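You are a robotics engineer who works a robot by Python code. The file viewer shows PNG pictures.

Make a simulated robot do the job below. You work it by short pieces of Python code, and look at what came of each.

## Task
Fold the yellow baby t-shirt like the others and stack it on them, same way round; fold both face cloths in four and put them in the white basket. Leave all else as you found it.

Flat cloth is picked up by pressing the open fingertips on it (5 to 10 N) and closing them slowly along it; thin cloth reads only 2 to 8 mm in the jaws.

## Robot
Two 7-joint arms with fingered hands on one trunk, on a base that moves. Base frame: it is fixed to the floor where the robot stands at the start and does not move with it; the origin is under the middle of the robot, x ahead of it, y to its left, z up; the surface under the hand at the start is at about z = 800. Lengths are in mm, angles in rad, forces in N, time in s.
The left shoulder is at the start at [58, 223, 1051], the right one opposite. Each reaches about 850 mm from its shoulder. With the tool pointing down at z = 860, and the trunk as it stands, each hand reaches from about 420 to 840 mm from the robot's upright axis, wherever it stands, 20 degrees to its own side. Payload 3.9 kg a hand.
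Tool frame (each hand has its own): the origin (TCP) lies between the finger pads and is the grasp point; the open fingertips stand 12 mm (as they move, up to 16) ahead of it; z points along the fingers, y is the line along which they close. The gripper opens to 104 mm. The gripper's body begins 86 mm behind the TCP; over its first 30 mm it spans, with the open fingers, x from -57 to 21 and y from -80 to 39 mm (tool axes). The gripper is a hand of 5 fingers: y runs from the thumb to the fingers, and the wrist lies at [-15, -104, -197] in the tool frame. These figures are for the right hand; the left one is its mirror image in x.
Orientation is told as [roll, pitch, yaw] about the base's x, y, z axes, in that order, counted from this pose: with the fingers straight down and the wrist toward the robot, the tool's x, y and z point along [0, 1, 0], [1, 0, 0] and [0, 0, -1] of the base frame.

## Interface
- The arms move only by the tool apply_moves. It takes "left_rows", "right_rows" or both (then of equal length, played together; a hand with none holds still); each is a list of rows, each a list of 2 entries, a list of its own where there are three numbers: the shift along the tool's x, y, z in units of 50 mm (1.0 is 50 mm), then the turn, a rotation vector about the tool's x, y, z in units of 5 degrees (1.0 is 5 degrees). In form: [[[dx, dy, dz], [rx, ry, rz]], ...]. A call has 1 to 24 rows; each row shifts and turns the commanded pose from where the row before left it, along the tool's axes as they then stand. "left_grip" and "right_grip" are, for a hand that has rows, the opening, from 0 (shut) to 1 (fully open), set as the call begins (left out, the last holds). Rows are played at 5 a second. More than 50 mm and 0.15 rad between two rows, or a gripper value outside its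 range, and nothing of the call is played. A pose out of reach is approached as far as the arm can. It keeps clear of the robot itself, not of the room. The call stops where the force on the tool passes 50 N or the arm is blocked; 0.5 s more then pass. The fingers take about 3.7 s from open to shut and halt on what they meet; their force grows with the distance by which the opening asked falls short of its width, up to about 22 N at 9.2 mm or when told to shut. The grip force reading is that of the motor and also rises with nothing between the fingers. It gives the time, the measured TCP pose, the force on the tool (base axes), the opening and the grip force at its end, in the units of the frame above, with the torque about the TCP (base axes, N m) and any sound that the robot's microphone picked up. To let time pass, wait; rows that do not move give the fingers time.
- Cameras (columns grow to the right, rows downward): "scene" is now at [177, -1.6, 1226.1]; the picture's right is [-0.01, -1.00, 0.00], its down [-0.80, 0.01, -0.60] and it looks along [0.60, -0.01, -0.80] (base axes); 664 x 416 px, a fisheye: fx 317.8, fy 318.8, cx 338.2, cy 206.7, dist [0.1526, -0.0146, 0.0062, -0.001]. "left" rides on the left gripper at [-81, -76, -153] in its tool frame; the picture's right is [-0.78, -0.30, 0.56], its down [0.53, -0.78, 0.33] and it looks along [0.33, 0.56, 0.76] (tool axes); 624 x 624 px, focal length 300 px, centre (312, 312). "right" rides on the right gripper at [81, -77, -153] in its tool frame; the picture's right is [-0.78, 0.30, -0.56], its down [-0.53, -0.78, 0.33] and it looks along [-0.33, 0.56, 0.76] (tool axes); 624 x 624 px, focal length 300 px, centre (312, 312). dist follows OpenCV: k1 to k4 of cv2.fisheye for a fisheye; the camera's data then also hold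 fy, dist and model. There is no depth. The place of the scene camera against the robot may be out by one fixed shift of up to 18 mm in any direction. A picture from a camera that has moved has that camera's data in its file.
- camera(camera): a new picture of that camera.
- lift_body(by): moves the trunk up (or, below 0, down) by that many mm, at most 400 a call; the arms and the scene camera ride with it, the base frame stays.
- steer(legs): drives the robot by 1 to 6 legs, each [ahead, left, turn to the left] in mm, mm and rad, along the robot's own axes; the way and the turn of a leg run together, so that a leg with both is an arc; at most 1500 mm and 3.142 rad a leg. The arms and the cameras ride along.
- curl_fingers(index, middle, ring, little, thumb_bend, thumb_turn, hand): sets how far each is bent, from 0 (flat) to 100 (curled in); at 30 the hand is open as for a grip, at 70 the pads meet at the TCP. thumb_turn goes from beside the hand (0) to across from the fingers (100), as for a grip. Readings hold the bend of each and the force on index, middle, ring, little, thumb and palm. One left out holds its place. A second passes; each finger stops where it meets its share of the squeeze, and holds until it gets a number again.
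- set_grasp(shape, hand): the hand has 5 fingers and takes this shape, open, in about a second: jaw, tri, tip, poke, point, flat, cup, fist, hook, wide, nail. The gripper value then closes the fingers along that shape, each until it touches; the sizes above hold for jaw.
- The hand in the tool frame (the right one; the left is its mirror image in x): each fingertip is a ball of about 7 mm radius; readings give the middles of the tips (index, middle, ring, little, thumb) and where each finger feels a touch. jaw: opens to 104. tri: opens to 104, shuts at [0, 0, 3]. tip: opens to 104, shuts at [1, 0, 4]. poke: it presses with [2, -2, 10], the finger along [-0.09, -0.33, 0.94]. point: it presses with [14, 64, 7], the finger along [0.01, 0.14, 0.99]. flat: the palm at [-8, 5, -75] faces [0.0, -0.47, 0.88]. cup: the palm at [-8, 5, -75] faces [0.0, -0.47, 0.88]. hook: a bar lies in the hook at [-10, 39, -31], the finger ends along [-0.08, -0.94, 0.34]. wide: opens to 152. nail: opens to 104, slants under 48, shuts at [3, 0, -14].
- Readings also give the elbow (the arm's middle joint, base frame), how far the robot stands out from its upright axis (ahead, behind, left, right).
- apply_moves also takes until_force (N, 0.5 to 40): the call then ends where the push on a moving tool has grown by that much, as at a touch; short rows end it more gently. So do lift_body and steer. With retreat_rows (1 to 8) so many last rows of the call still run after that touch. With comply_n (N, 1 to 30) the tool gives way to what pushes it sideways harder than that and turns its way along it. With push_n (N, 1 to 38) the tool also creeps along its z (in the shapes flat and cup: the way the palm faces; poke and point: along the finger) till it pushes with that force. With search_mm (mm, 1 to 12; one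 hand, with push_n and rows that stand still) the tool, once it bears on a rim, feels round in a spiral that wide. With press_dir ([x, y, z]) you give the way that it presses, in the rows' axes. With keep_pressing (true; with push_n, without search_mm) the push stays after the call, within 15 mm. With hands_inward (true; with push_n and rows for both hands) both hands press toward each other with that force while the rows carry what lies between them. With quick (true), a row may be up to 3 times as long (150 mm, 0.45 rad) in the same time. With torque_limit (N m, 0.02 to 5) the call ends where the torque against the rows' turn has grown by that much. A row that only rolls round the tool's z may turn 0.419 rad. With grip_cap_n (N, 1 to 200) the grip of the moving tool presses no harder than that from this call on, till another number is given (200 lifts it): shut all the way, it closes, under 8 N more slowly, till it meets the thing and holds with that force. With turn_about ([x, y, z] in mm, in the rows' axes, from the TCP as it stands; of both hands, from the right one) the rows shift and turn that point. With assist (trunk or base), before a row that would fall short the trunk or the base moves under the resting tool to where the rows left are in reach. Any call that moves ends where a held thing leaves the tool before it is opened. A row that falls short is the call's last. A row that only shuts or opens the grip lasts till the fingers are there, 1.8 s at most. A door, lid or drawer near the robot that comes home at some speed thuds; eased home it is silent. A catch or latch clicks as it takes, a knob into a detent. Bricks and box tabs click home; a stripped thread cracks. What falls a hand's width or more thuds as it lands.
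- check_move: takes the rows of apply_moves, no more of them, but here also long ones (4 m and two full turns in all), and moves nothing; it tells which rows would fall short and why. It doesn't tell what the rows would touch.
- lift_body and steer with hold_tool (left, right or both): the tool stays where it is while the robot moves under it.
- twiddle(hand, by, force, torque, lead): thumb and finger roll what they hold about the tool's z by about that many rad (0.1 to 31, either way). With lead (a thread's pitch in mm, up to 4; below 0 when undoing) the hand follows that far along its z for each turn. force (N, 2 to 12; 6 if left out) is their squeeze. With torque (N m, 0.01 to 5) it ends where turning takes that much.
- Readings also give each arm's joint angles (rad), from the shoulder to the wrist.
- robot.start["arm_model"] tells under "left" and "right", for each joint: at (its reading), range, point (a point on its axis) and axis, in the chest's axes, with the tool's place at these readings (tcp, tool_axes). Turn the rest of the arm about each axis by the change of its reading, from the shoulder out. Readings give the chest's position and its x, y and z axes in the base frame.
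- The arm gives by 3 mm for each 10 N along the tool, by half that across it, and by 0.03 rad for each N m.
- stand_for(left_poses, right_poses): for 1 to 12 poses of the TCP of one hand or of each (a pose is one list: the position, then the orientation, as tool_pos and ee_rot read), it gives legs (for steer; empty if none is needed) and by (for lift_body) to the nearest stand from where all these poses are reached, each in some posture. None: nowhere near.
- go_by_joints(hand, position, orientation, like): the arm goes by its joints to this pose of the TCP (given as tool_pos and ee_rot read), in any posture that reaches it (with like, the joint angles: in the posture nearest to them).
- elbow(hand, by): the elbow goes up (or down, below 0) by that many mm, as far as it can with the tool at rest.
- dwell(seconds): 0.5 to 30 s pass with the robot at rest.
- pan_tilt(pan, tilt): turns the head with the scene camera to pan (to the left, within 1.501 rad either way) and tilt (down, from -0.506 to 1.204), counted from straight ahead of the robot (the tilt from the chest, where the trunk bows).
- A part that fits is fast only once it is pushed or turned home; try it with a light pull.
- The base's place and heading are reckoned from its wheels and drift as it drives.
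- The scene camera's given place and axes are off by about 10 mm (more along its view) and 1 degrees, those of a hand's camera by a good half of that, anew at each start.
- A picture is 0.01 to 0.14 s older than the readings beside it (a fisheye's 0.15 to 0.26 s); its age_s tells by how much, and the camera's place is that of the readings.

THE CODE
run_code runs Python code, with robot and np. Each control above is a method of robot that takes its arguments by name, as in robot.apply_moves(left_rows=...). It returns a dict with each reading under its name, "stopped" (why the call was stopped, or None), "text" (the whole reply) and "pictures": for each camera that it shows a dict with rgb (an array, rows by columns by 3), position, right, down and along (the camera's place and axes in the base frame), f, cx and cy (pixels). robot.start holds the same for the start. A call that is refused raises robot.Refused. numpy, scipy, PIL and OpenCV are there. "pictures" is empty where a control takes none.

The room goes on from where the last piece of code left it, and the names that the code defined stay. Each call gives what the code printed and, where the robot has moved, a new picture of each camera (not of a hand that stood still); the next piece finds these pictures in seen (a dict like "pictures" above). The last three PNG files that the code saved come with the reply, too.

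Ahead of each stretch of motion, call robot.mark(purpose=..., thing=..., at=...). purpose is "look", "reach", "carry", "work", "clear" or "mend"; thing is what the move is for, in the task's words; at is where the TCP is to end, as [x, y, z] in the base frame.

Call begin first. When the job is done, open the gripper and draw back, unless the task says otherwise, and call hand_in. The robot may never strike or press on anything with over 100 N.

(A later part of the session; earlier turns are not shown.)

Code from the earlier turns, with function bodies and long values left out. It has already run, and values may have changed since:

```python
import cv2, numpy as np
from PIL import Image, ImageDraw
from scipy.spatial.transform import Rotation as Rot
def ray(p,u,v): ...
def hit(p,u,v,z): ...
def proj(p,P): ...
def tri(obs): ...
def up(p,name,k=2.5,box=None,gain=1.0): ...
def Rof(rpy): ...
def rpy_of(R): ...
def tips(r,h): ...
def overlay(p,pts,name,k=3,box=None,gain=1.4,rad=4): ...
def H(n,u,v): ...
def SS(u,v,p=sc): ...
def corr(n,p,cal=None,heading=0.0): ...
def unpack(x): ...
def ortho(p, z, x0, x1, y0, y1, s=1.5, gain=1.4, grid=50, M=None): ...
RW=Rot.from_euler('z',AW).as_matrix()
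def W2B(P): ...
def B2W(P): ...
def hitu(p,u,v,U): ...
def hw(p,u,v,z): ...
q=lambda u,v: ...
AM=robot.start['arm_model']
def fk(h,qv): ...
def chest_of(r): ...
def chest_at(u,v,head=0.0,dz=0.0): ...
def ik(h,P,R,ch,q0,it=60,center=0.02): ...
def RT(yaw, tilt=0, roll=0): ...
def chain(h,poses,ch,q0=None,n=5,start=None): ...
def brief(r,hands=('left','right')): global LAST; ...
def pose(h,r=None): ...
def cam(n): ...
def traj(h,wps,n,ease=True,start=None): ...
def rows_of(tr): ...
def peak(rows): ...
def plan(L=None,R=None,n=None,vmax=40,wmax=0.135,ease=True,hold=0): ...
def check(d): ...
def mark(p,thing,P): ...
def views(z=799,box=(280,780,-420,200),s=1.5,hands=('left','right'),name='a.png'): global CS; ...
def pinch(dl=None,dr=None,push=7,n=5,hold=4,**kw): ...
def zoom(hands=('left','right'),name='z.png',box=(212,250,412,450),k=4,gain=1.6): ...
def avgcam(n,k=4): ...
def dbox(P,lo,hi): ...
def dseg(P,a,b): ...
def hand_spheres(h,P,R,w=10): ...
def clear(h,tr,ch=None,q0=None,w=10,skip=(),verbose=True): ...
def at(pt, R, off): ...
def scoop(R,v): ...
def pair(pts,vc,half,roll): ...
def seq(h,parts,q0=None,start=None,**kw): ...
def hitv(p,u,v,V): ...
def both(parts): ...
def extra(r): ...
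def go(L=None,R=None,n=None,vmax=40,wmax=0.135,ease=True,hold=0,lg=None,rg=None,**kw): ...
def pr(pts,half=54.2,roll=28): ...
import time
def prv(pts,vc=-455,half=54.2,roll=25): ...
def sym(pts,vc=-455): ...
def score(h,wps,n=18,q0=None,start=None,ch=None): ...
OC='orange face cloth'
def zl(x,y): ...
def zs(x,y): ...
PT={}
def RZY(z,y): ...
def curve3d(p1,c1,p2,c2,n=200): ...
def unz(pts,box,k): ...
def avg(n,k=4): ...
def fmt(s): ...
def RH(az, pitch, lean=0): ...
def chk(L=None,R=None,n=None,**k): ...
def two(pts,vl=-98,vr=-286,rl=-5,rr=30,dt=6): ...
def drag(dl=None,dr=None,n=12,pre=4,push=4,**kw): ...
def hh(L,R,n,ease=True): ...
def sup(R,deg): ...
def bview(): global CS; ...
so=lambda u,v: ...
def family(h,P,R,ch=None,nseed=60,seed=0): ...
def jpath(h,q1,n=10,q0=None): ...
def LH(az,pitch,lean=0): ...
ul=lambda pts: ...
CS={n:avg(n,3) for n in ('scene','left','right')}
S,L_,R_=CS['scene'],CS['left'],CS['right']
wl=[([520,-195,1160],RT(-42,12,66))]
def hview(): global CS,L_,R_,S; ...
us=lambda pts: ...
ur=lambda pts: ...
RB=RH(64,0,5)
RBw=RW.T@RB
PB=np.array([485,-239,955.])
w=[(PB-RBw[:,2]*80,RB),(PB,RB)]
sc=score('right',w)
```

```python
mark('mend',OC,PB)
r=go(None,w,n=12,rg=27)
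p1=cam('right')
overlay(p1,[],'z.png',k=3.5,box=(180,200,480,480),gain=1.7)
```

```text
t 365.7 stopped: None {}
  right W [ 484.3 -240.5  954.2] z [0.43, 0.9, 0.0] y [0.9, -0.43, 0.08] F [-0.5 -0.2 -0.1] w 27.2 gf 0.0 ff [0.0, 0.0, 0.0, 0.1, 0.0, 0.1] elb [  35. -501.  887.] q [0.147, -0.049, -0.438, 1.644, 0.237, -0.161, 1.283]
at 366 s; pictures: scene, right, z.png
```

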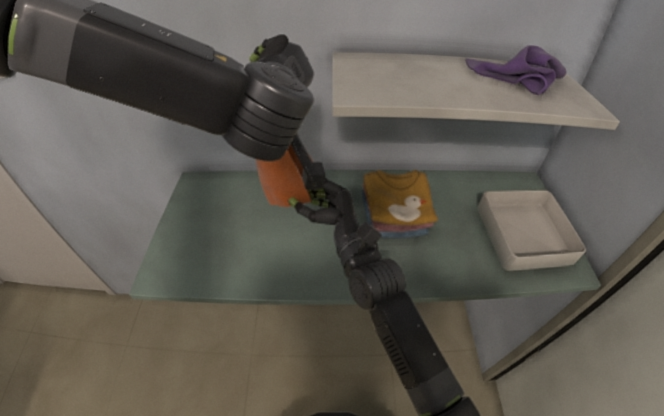

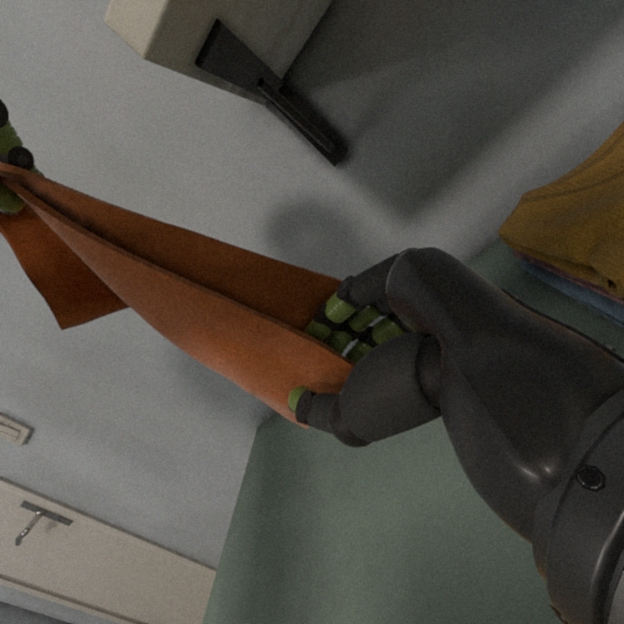

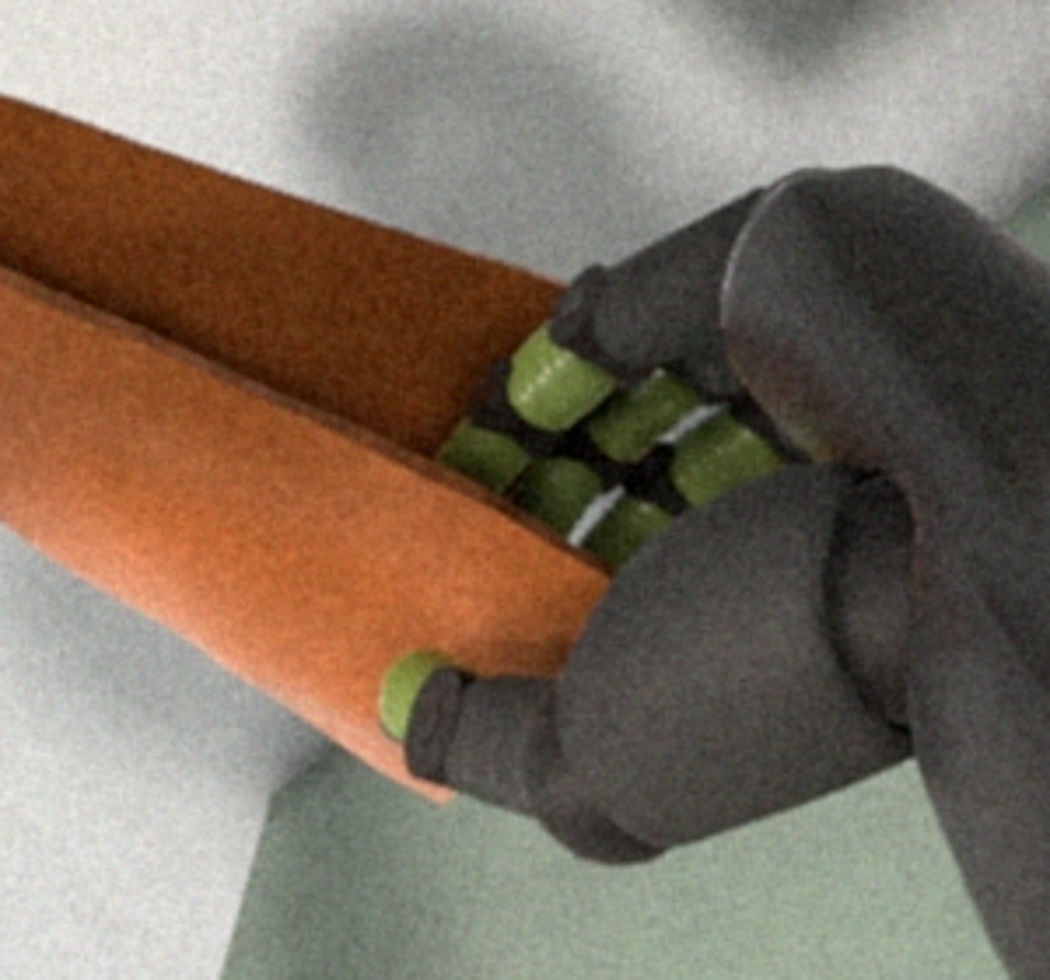

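```python
r=go(None,[(PB+RBw[:,2]*2,RB)],n=2,hold=5,rg=0)
overlay(cam('right'),[],'z.png',k=3,box=(180,200,480,480),gain=1.7)
wl=[([505,-150,1135],RT(-38,36,10),.4),([488,-135,1085],RT(-35,48,-25),.7),([475,-140,1040],LH(-62,18,35),1)]
wr=[([478,-262,985],RH(52,8,25),.4),([462,-295,1085],RT(6,48,18),.7),([450,-300,1168],RT(8,38,-12),1)]
both([(wl,wr,22)]); print(hh(wl,wr,22)); print(fmt(score('left',wl)),fmt(score('right',wr))); check(plan(wl,wr,22))
tl,tr=traj('left',wl,22),traj('right',wr,22); print([round(np.linalg.norm(a[0]-b[0])) for a,b in zip(tl,tr)])
```

```text
t 369.5 stopped: None {}
  right W [ 486.4 -237.   954.8] z [0.44, 0.9, 0.0] y [0.89, -0.44, 0.09] F [-0.5 -0.2  0.1] w 0.0 gf 22.4 ff [0.0, 0.0, 0.0, 0.0, 0.0, 0.0] elb [  36. -499.  888.] q [0.152, -0.058, -0.445, 1.637, 0.133, -0.161, 1.381]
left ik (np.float64(0.0), 22) margin (np.float64(0.34), 'j3', 0) {'shelf': (58, 'knuck', 0)} elbow end [  72.  197. 1059.]
right ik (np.float64(0.0), 22) margin (np.float64(0.21), 'j6', 22) {'shelf': (32, 'pip', 14), 'stack': (51, 'knuck', 0)} elbow end [ 230. -476. 1010.]
(61, 'cam', 'cam', 0)
([10.6, 0.4, 0.34, 0.0], [0.51, 1.04, -0.82, 1.95, 1.92, 0.21, 0.02]) ([6.1, 0.21, 0.2, 0.0], [0.89, -0.11, -0.76, 2.08, -0.41, -1.8, 0.43])
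check: 22 rows [[11.06, 0.14], [22.76, 0.17]] every row is in reach
left fingertips at the last pose, as now bent (base frame): [[497.0, -49.0, 1046.0], [497.0, -40.0, 1029.0], [500.0, -30.0, 1020.0], [497.0, -11.0, 1013.0], [485.0, -54.0, 1035.0]]
right fingertips at the last pose, as now bent (base frame): [[506.0, -197.0, 1168.0], [507.0, -214.0, 1169.0], [506.0, -231.0, 1173.0], [502.0, -244.0, 1186.0], [496.0, -206.0, 1161.0]]
[212, 212, 212, 212, 210, 208, 204, 199, 195, 190, 183, 174, 165, 161, 161, 163, 167, 173, 182, 190, 197, 203, 206]
at 370 s; pictures: scene, right, z.png
```

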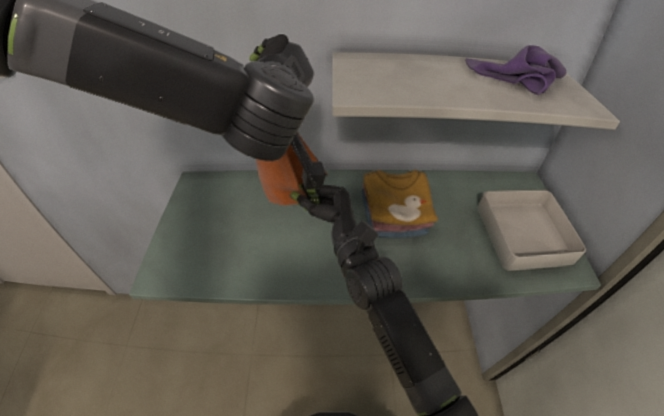

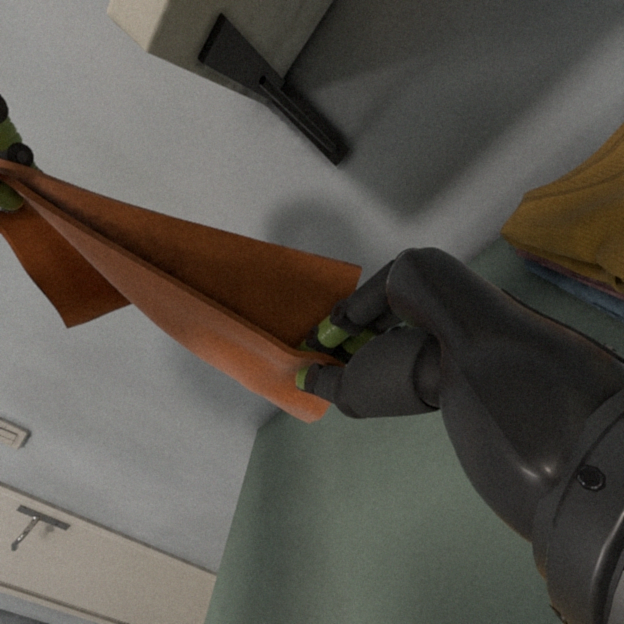

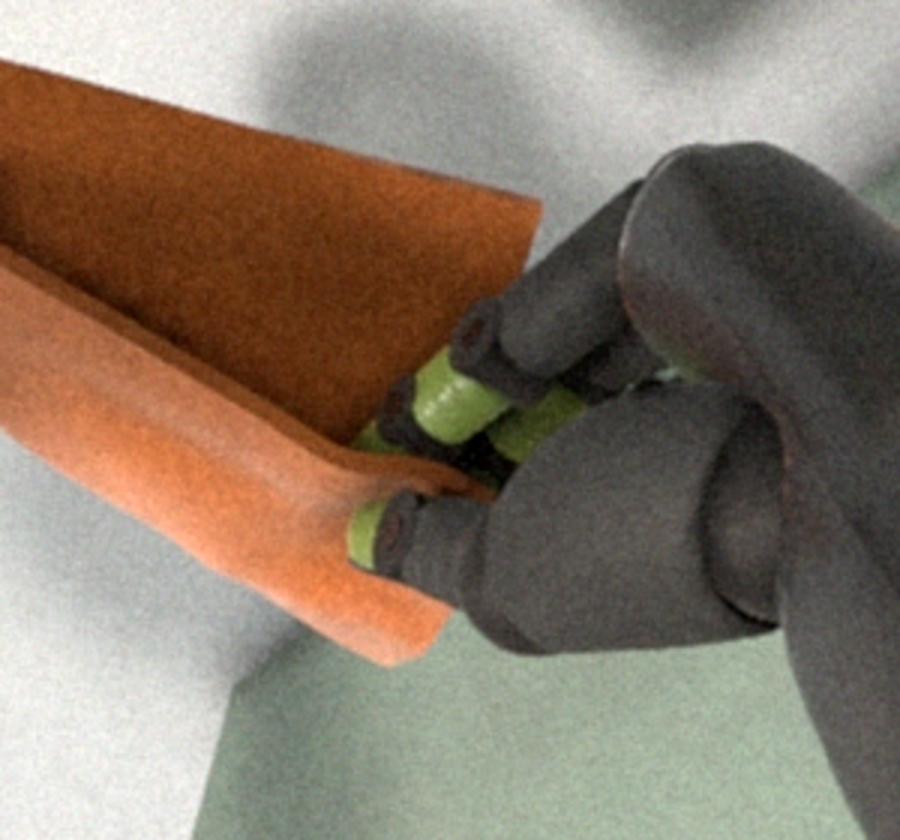

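```python
wl=[([505,-152,1135],RT(-38,36,10),.5),([488,-135,1085],RT(-35,44,-22),1)]
wr=[([478,-262,988],RH(50,12,35),.5),([462,-295,1090],RT(6,48,18),1)]
print(hh(wl,wr,16)); d=plan(wl,wr); check(d)
mark('mend',OC,[450,-300,1168])
r=go(wl,wr)
wl=[([485,-135,1075],RT(-40,46,-25),.3),([470,-110,1010],LH(-62,18,40),1)]
wr=[([458,-296,1120],RT(7,44,8),.3),([450,-300,1168],RT(8,38,-12),1)]
c=chk(wl,wr,12,ease=False); print(c); assert 'every row' in c
r=go(wl,wr,n=12,ease=False,hold=2,lg=36)
time.sleep(3)
def hview2():
    global CS,S,L_,R_
    CS={n:avg(n,3) for n in ('scene','left','right')}
    S,L_,R_=CS['scene'],CS['left'],CS['right']
    W=Image.new('RGB',(1500,1000))
    W.paste(overlay(S,[],None,k=5,box=(250,70,400,270),gain=1.6),(0,0))
    W.paste(overlay(L_,[],None,k=2.2,box=(283,120,624,574),gain=1.6),(750,0)); W.save('z.png')
hview2()
```

```text
(61, 'cam', 'cam', 0)
check: 18 rows [[7.68, 0.13], [16.19, 0.1]] every row is in reach
left fingertips at the last pose, as now bent (base frame): [[505.0, -45.0, 1087.0], [513.0, -29.0, 1080.0], [520.0, -17.0, 1078.0], [525.0, 2.0, 1084.0], [497.0, -38.0, 1075.0]]
right fingertips at the last pose, as now bent (base frame): [[514.0, -189.0, 1093.0], [521.0, -204.0, 1088.0], [525.0, -221.0, 1084.0], [526.0, -238.0, 1091.0], [508.0, -197.0, 1082.0]]
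t 375.2 stopped: None {}
  left W [ 487.1 -135.3 1085.9] z [0.31, -0.67, -0.67] y [0.59, -0.42, 0.69] F [ 0.4  0.  -1. ] w 0.0 gf 21.8 ff [0.1, 0.0, 0.0, 0.1, 0.1, 0.1] elb [ 130.  209. 1226.] q [1.751, 1.131, -1.988, 1.794, 0.527, 0.307, 1.269]
  right W [ 462.3 -293.8 1090.9] z [0.67, 0.38, -0.64] y [0.67, 0.07, 0.74] F [-0.6  0.2 -0.2] w 0.0 gf 22.2 ff [0.0, 0.0, 0.0, 0.0, 0.0, 0.0] elb [ 175. -628.  971.] q [0.677, 0.363, -0.848, 2.178, -0.188, -1.1, 1.019]
every row is in reach
t 378.2 stopped: None {}
  left W [ 469.8 -109.9 1009.4] z [0.45, -0.84, -0.3] y [0.77, 0.19, 0.61] F [ 0.4  0.1 -0.3] w 37.4 gf 0.1 ff [0.0, 0.0, 0.0, 0.0, 0.0, 0.0] elb [  96.  214. 1129.] q [0.998, 1.175, -1.546, 1.847, 1.482, 0.576, 0.553]
  right W [ 450.  -300.7 1167.8] z [0.62, -0.12, -0.77] y [0.78, 0.11, 0.61] F [-0.5  0.3 -0.6] w 0.0 gf 21.9 ff [0.0, 0.1, 0.0, 0.0, 0.1, 0.0] elb [ 269. -537. 1066.] q [1.103, 0.084, -0.948, 2.087, -0.168, -1.899, 0.728]
at 382 s; pictures: scene, right, left, z.png
```

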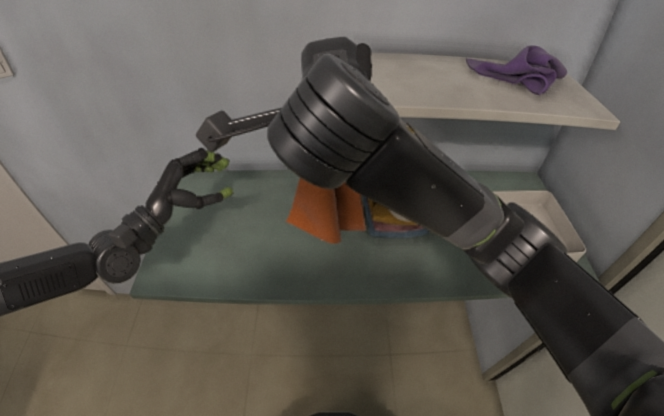

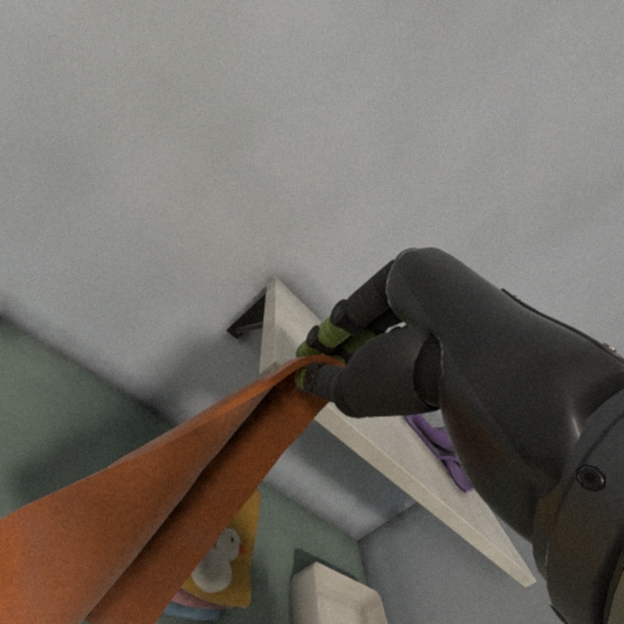

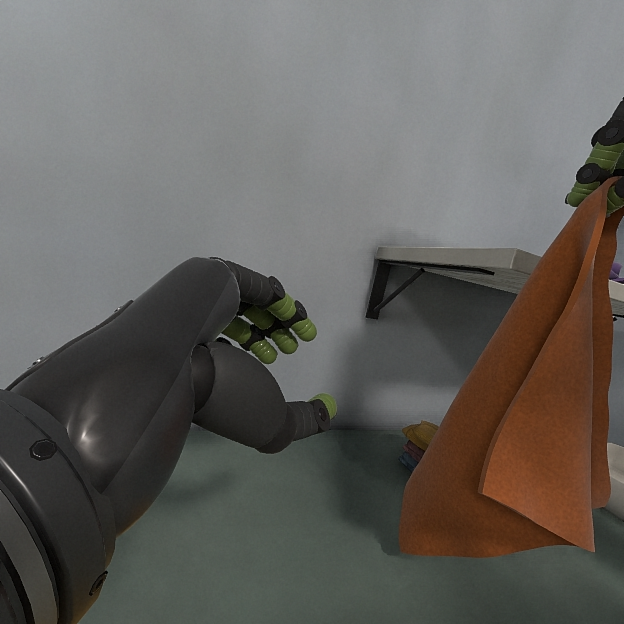

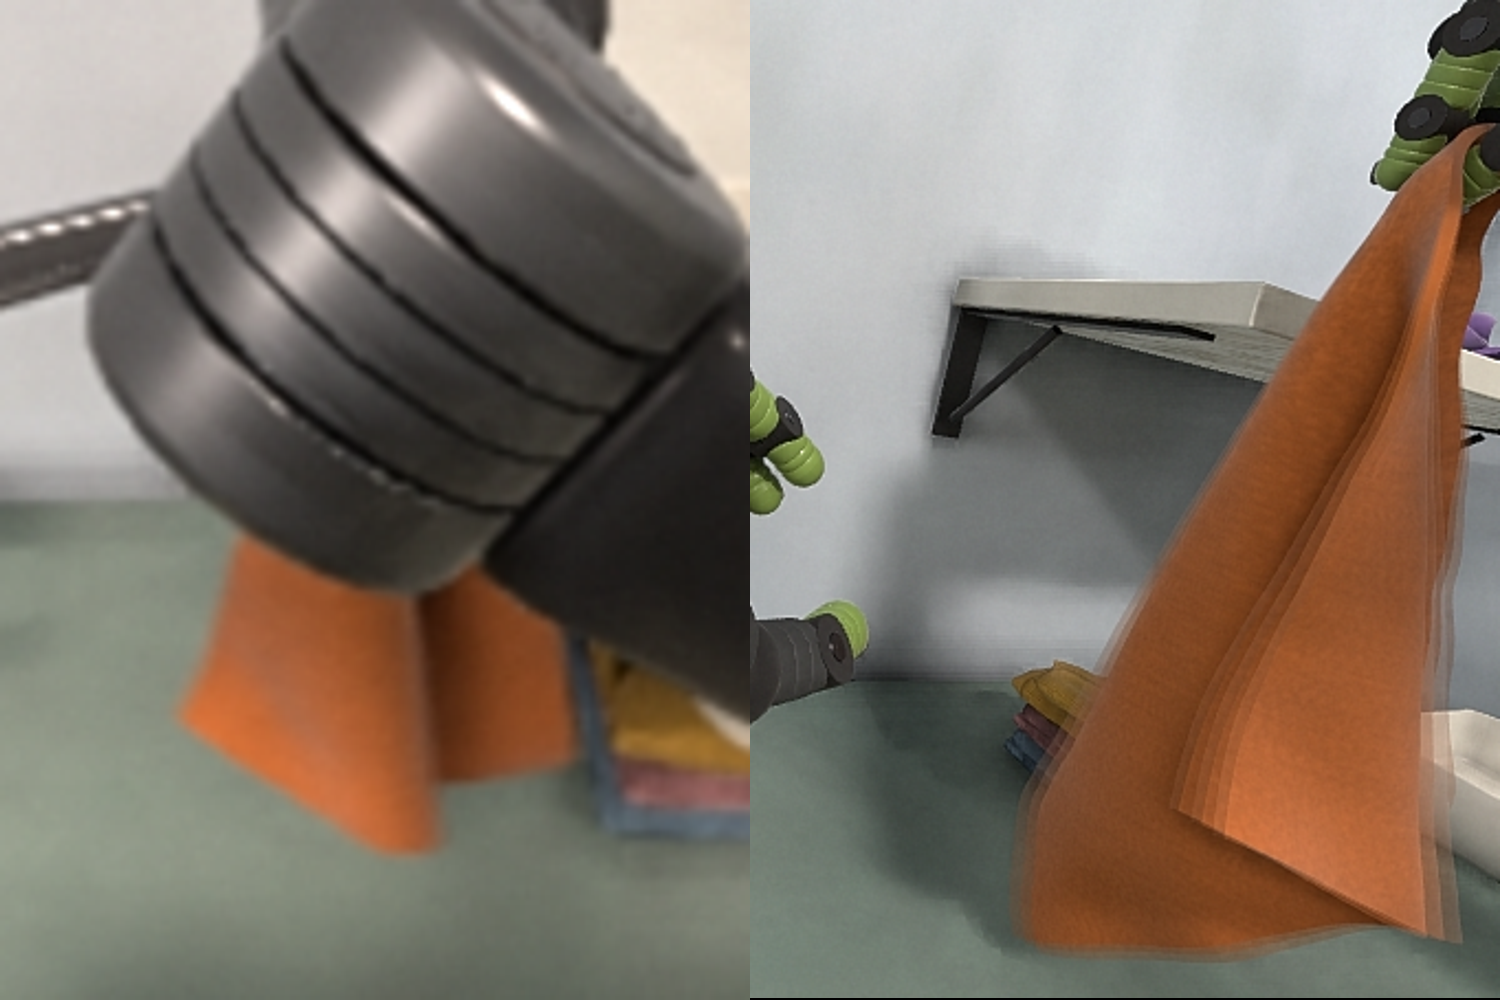

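```python
time.sleep(3.5)
hview2()
```

```text
at 386 s; pictures: z.png
```

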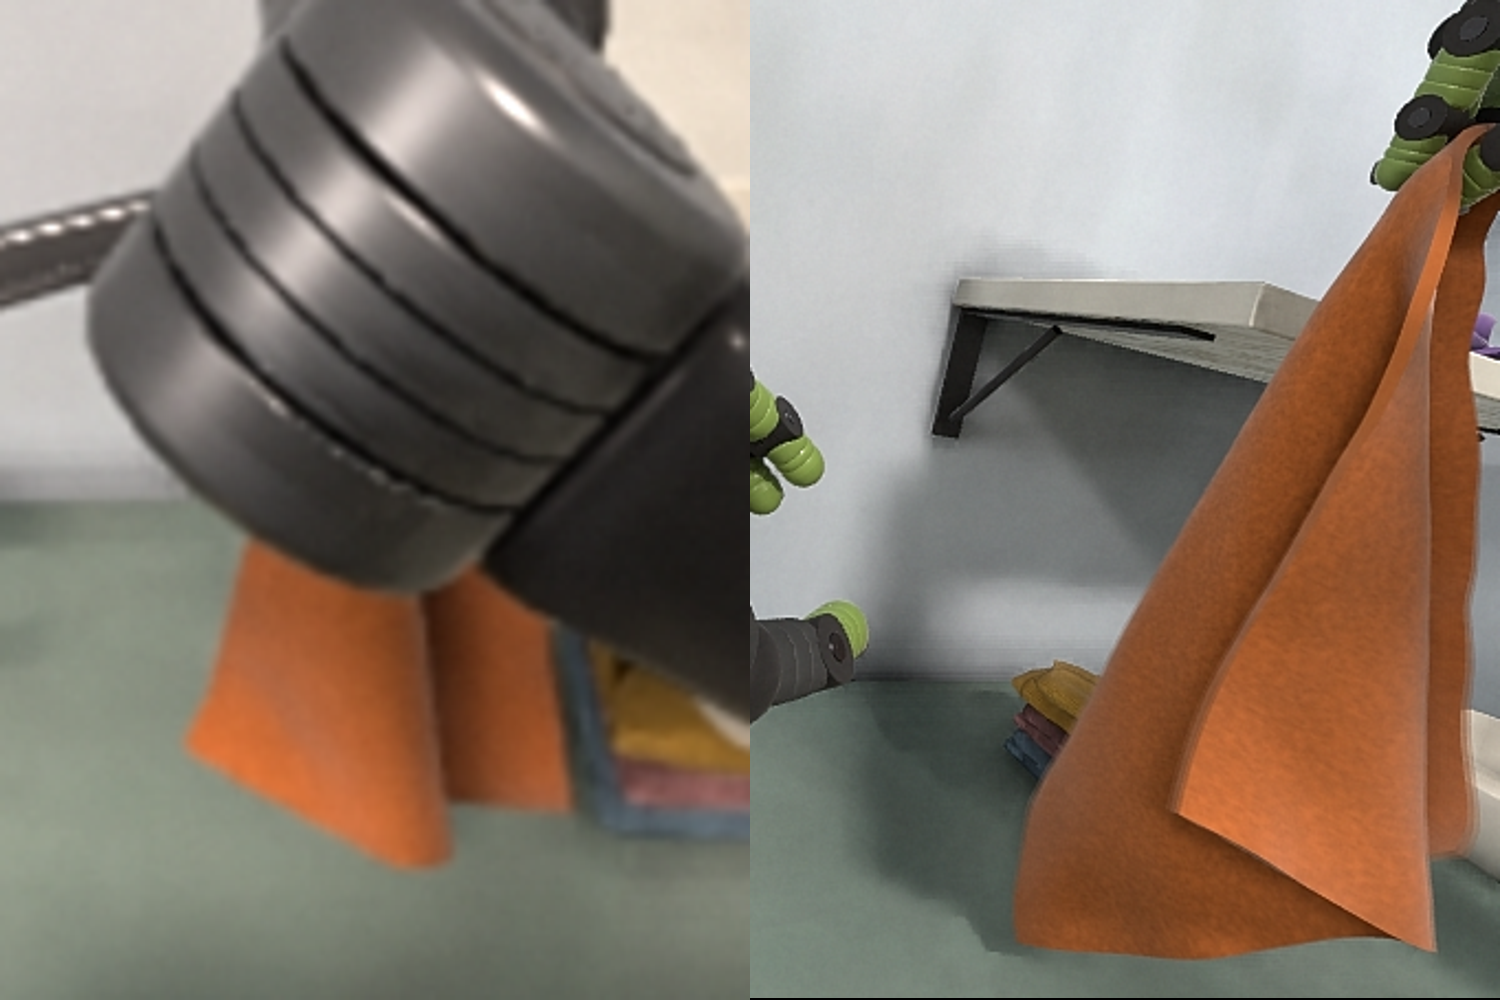

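```python
r=robot.dwell(seconds=4); brief(r,[])
hview2()
def corner_px(p,guess,win=14,col='orange'):
    return guess
us=lambda pts: unz(pts,(250,70),5)
ul=lambda pts: unz([(x-750,y) for x,y in pts],(283,120),2.2)
```

```text
t 390.2 stopped: None {}
at 390 s; pictures: scene, z.png
```

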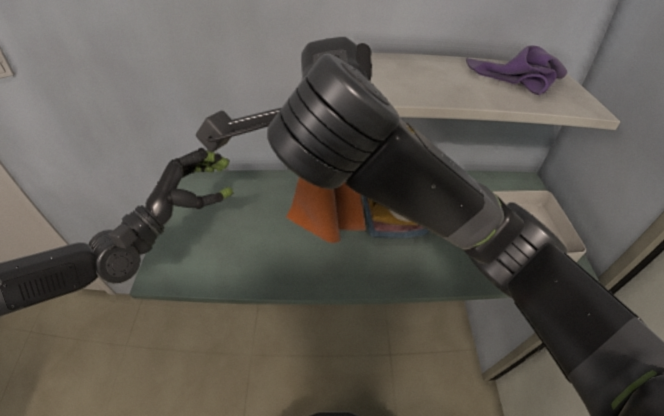

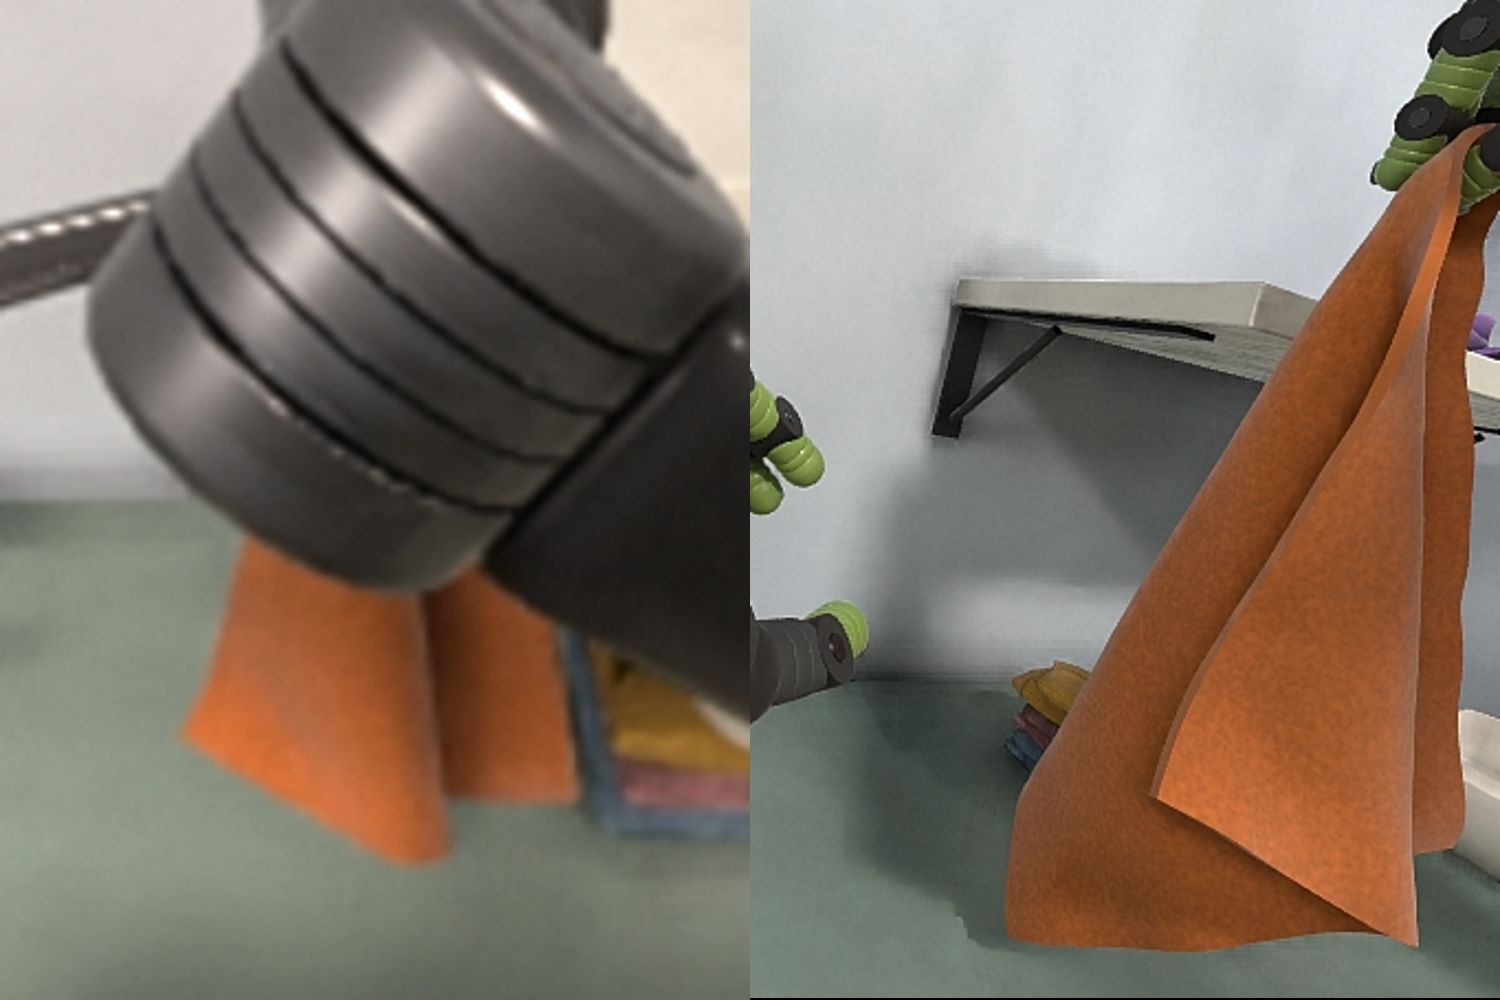

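```python
for nm,a,b in [('B',(183,736),(1155,796)),('fold',(420,866),(1417,945))]:
    X,e=tri([(S,*us([a])[0]),(L_,*ul([b])[0])]); PT[nm]=B2W(X); print(nm,B2W(X).round(),np.round(e,1))
print('long'); curve3d(L_,ul([(1168,750),(1190,695),(1235,615)]),S,us([(183,736),(200,690),(218,635),(232,580),(243,540)]))
print('bottom'); curve3d(L_,ul([(1200,822),(1270,862),(1350,912)]),S,us([(183,736),(230,768),(300,808),(370,852),(420,866)]))
```

```text
B [ 426. -218.  957.] [0.9 0.9]
fold [ 392. -302.  927.] [1.6 1.6]
long
[472. 460.] [(0.19, [431.0, -224.0, 969.0], np.float64(0.0))]
[482. 435.] [(0.39, [434.0, -229.0, 986.0], np.float64(0.1))]
[503. 399.] [(0.67, [433.0, -238.0, 1013.0], np.float64(0.0))]
bottom
[487. 493.] [(0.11, [418.0, -227.0, 955.0], np.float64(0.0))]
[519. 511.] [(0.34, [408.0, -246.0, 949.0], np.float64(0.1))]
[555. 534.] [(0.63, [398.0, -270.0, 940.0], np.float64(0.0))]
at 390 s; pictures: none, as the robot has not moved
```

```python
RLB=LH(-98,2,-3); PLB=np.array([419,-244,972.]); zz=(RW.T@RLB)[:,2]
wl=[(PLB-zz*80+[0,0,5],RLB),(PLB,RLB)]
seq('left',[(wl,12)]); print(hh(wl,None,12)); c=chk(wl,None,12); print(c); assert 'every row' in c
mark('mend',OC,PLB)
r=go(wl,None,n=13,lg=34)
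overlay(cam('left'),[],'z.png',k=3,box=(200,200,520,520),gain=1.6)
```

```text
left ik (np.float64(0.0), 12) margin (np.float64(0.56), 'j3', 9) {} elbow end [ 176.  167. 1124.]
    q [1.22, 0.9, -1.85, 1.72, 0.96, 0.46, 1.81]
(146, 'tcp', 'tcp', 12)
every row is in reach
t 393.3 stopped: None {}
  left W [ 418.1 -244.3  972.5] z [-0.14, -0.99, -0.04] y [0.99, -0.14, -0.06] F [ 0.5 -0.3 -0.6] w 33.3 gf 0.0 ff [0.1, 0.0, 0.0, 0.0, 0.0, 0.0] elb [ 175.  166. 1126.] q [1.218, 0.908, -1.852, 1.733, 0.956, 0.461, 1.815]
at 393 s; pictures: scene, left, z.png
```

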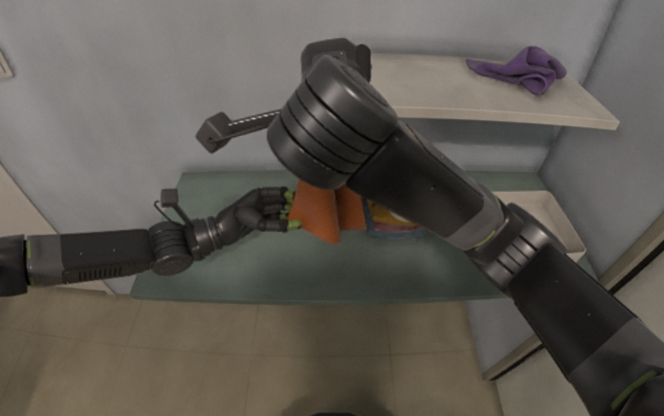

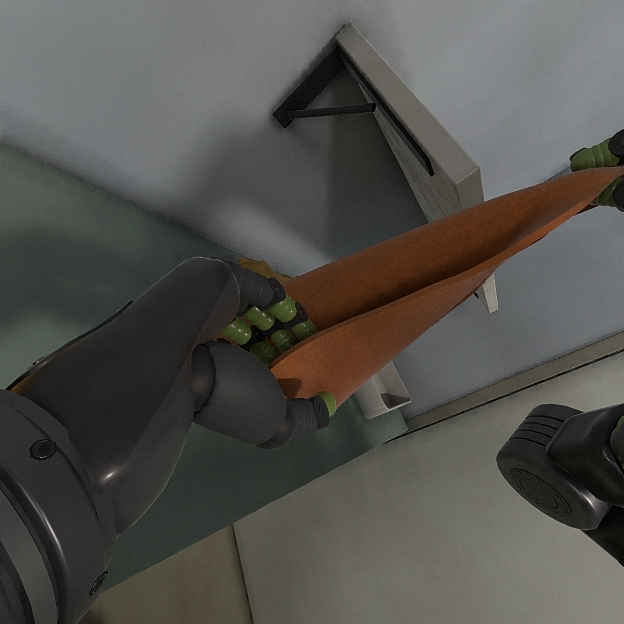

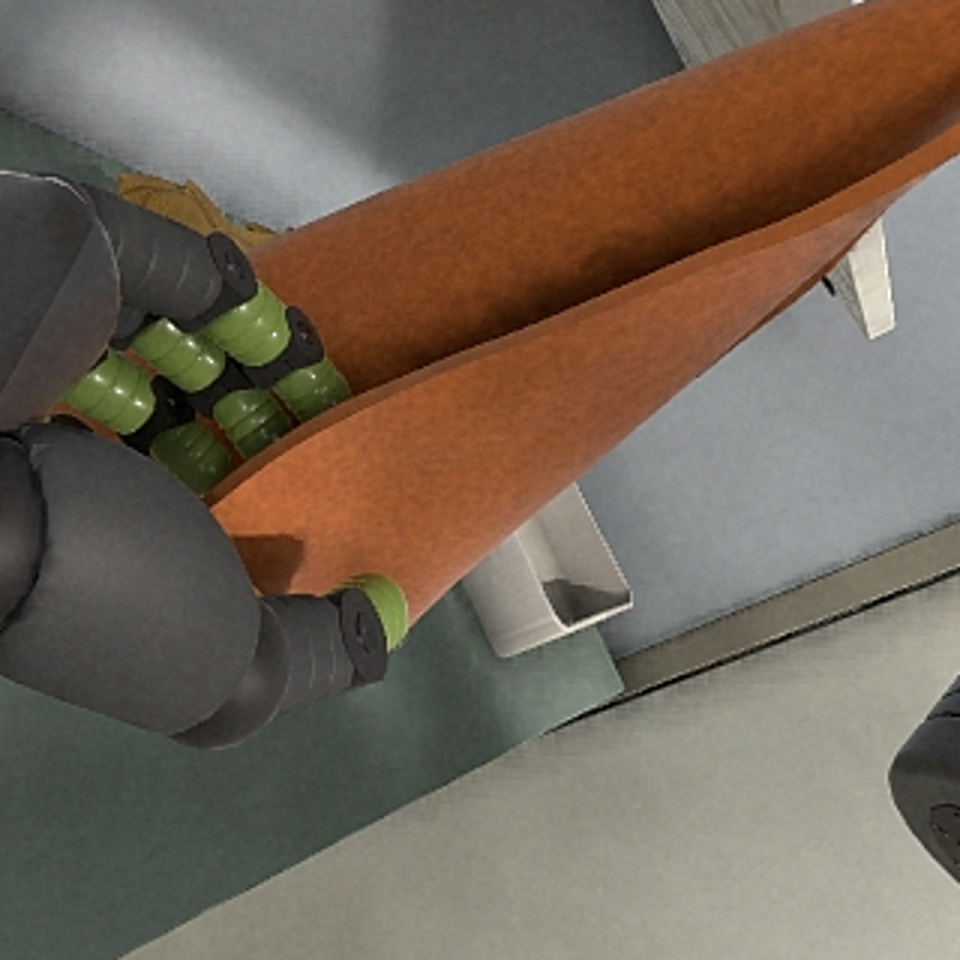

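```python
print(pose('left'),pose('right'))
from PIL import Image
for n,fn in [('scene','a.png'),('left','b.png'),('right','c.png')]:
    p=cam(n); Image.fromarray(p['rgb']).save(fn)
```

```text
(array([ 418.1, -244.3,  972.5]), array([[-0.1,  1. ,  0.1],
       [ 0. ,  0.1, -1. ],
       [-1. , -0.1, -0. ]])) (array([ 450. , -300.2, 1167.8]), array([[-0.2,  0.7,  0.6],
       [ 1. ,  0.3,  0. ],
       [-0.2,  0.6, -0.8]]))
at 393 s; pictures: a.png, b.png, c.png
```

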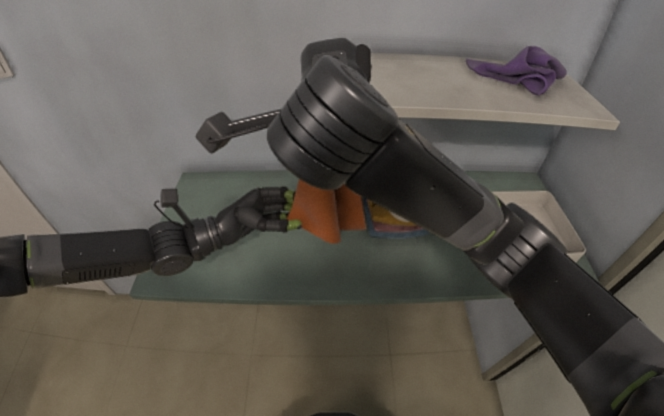

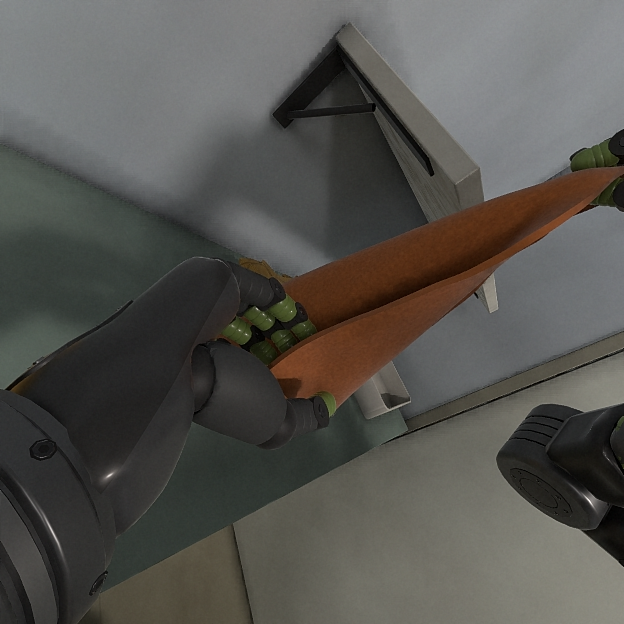

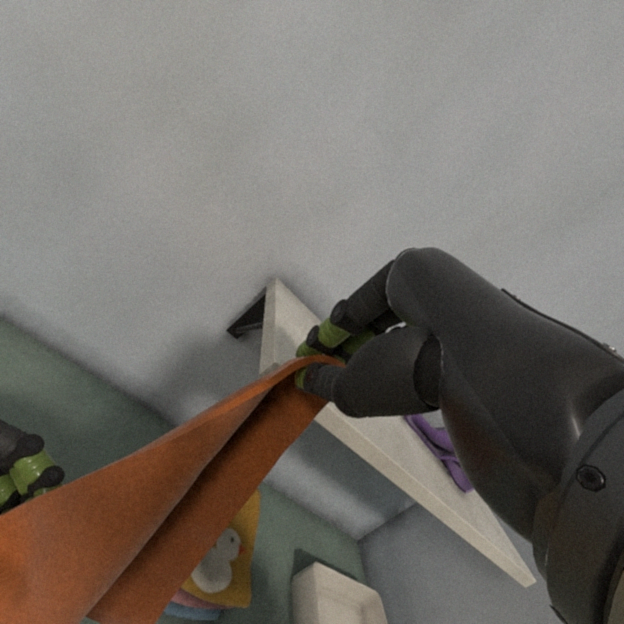

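```python
mark('reach',OC,PLB)
r=go([(PLB,RLB)],None,n=3,hold=5,lg=0)
hview2()
print(np.linalg.norm(pose('left')[0]-pose('right')[0]))
```

```text
t 395.4 stopped: None {}
  left W [ 419.1 -244.2  972.4] z [-0.14, -0.99, -0.04] y [0.99, -0.14, -0.06] F [ 0.3 -0.2 -0.3] w 0.0 gf 21.8 ff [0.0, 0.0, 0.0, 0.0, 0.1, 0.1] elb [ 176.  166. 1126.] q [1.22, 0.904, -1.854, 1.728, 0.955, 0.463, 1.819]
205.71506993898137
at 396 s; pictures: scene, left, z.png
```

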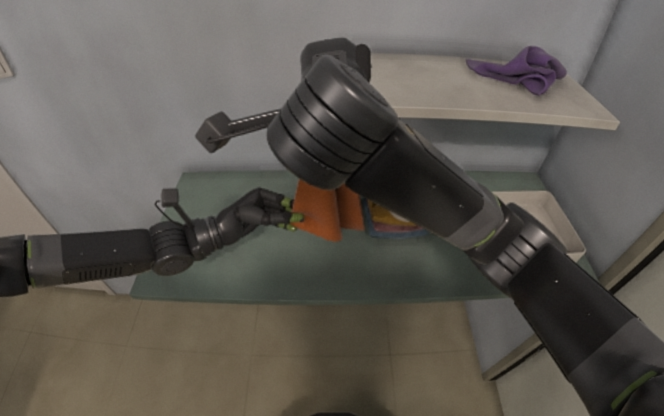

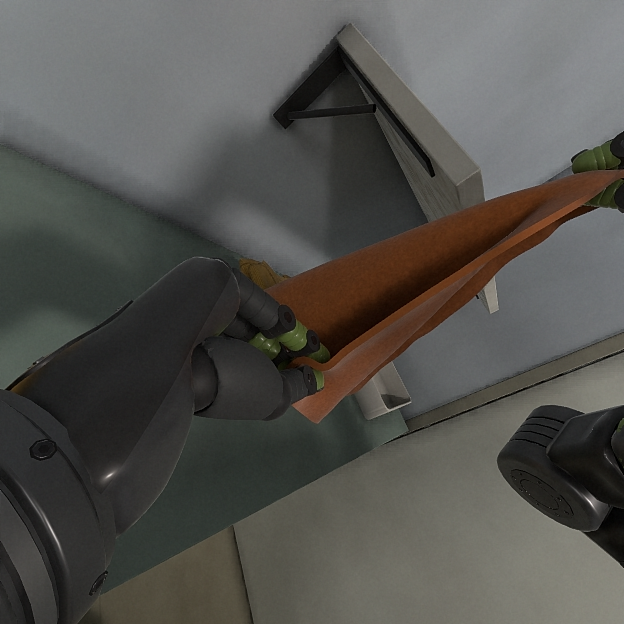

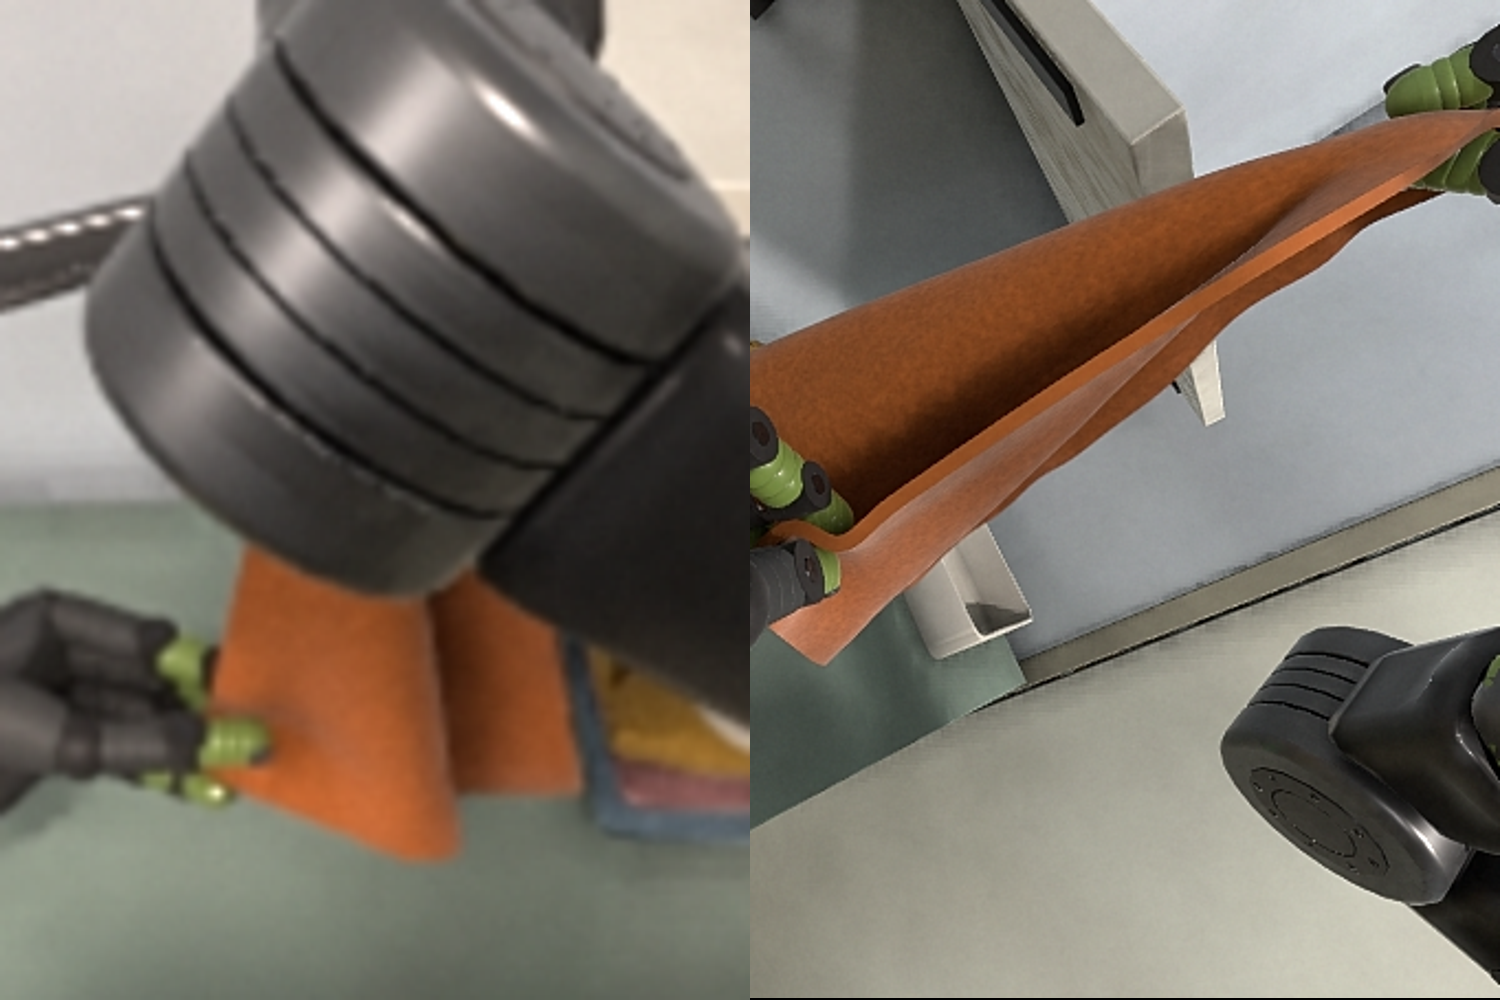

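```python
from scipy.spatial.transform import Slerp
def spread(u1,vr1,z1,RLe,RRe,D=208):
    PL,RL0=pose('left'); PR,RR0=pose('right'); d0=(PL-PR)
    sl=Slerp([0,1],Rot.from_matrix([RL0,RLe])); sr=Slerp([0,1],Rot.from_matrix([RR0,RRe]))
    L=[];R=[]
    th0=np.degrees(np.arctan2(-d0[2],np.hypot(d0[0],d0[1]))); az0=np.arctan2(d0[0],d0[1])
    for s,zr in ((.3,1164),(.55,1148),(.78,1112),(1,z1)):
        th=np.radians(th0*(1-s)); az=az0*(1-s)**2; ln=np.linalg.norm(d0)*(1-s)+D*s
        d=ln*np.array([np.cos(th)*np.sin(az),np.cos(th)*np.cos(az),-np.sin(th)])
        p=np.array([PR[0]+(u1-PR[0])*s,PR[1]+(vr1-PR[1])*s,zr])
        R.append((p,sr(s).as_matrix(),s)); L.append((p+d,sl(s).as_matrix(),s))
    return L,R
for u1,tl,rl,tr_,rr in [(385,44,-22,46,22),(385,50,-25,46,22),(400,50,-25,46,22),(385,35,-25,40,22),(370,45,-30,46,25)]:
    L,R=spread(u1,-223,1060,RT(0,tl,rl),RT(0,tr_,rr))
    print(u1,tl,rl,tr_,rr); print(' L',fmt(score('left',L,20))); print(' R',fmt(score('right',R,20))); print(' ',hh(L,R,20), chk(L,R,20))
print(AM['left']['range'])
```

```text
385 44 -22 46 22
 L ([8.2, 0.57, 0.15, 0.1], [1.06, 1.67, -1.47, 2.36, 2.46, 0.47, -0.79])
 R ([2.6, 0.05, 0.12, 0.0], [0.56, 0.15, -1.08, 2.22, -0.55, -1.32, 1.12])
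  (113, 'cam', 'cam', 20) every row is in reach
385 50 -25 46 22
 L ([6.3, 0.24, 0.2, 0.0], [0.91, 1.66, -1.41, 2.32, 2.04, 0.55, -0.44])
 R ([2.6, 0.05, 0.12, 0.0], [0.56, 0.15, -1.08, 2.22, -0.55, -1.32, 1.12])
  (122, 'cam', 'cam', 20) every row is in reach
400 50 -25 46 22
 L ([6.3, 0.25, 0.24, 0.0], [0.92, 1.62, -1.39, 2.28, 2.08, 0.53, -0.46])
 R ([2.5, 0.06, 0.12, 0.0], [0.58, 0.16, -1.06, 2.18, -0.52, -1.28, 1.13])
  (122, 'cam', 'cam', 20) every row is in reach
385 35 -25 40 22
 L ([4.5, 0.13, 0.18, 0.1], [1.84, 1.7, -2.08, 2.33, 0.12, -0.31, 1.68])
 R ([2.3, 0.05, 0.12, 0.0], [0.55, 0.1, -1.01, 2.23, -0.43, -1.39, 1.04])
  (122, 'cam', 'cam', 20) every row is in reach
370 45 -30 46 25
 L ([5.5, 0.2, 0.2, 0.0], [1.06, 1.72, -1.53, 2.31, 1.93, 0.41, -0.22])
 R ([2.7, 0.06, 0.12, 0.0], [0.52, 0.18, -1.08, 2.27, -0.55, -1.28, 1.14])
  (145, 'tcp', 'tcp', 4) every row is in reach
[[-1.15192, 2.96706], [-0.40143, 2.56563], [-2.56563, 2.56563], [0.03491, 2.51327], [-2.86234, 2.86234], [-2.00713, 2.00713], [-3.00197, 3.00197]]
at 397 s; pictures: scene
```

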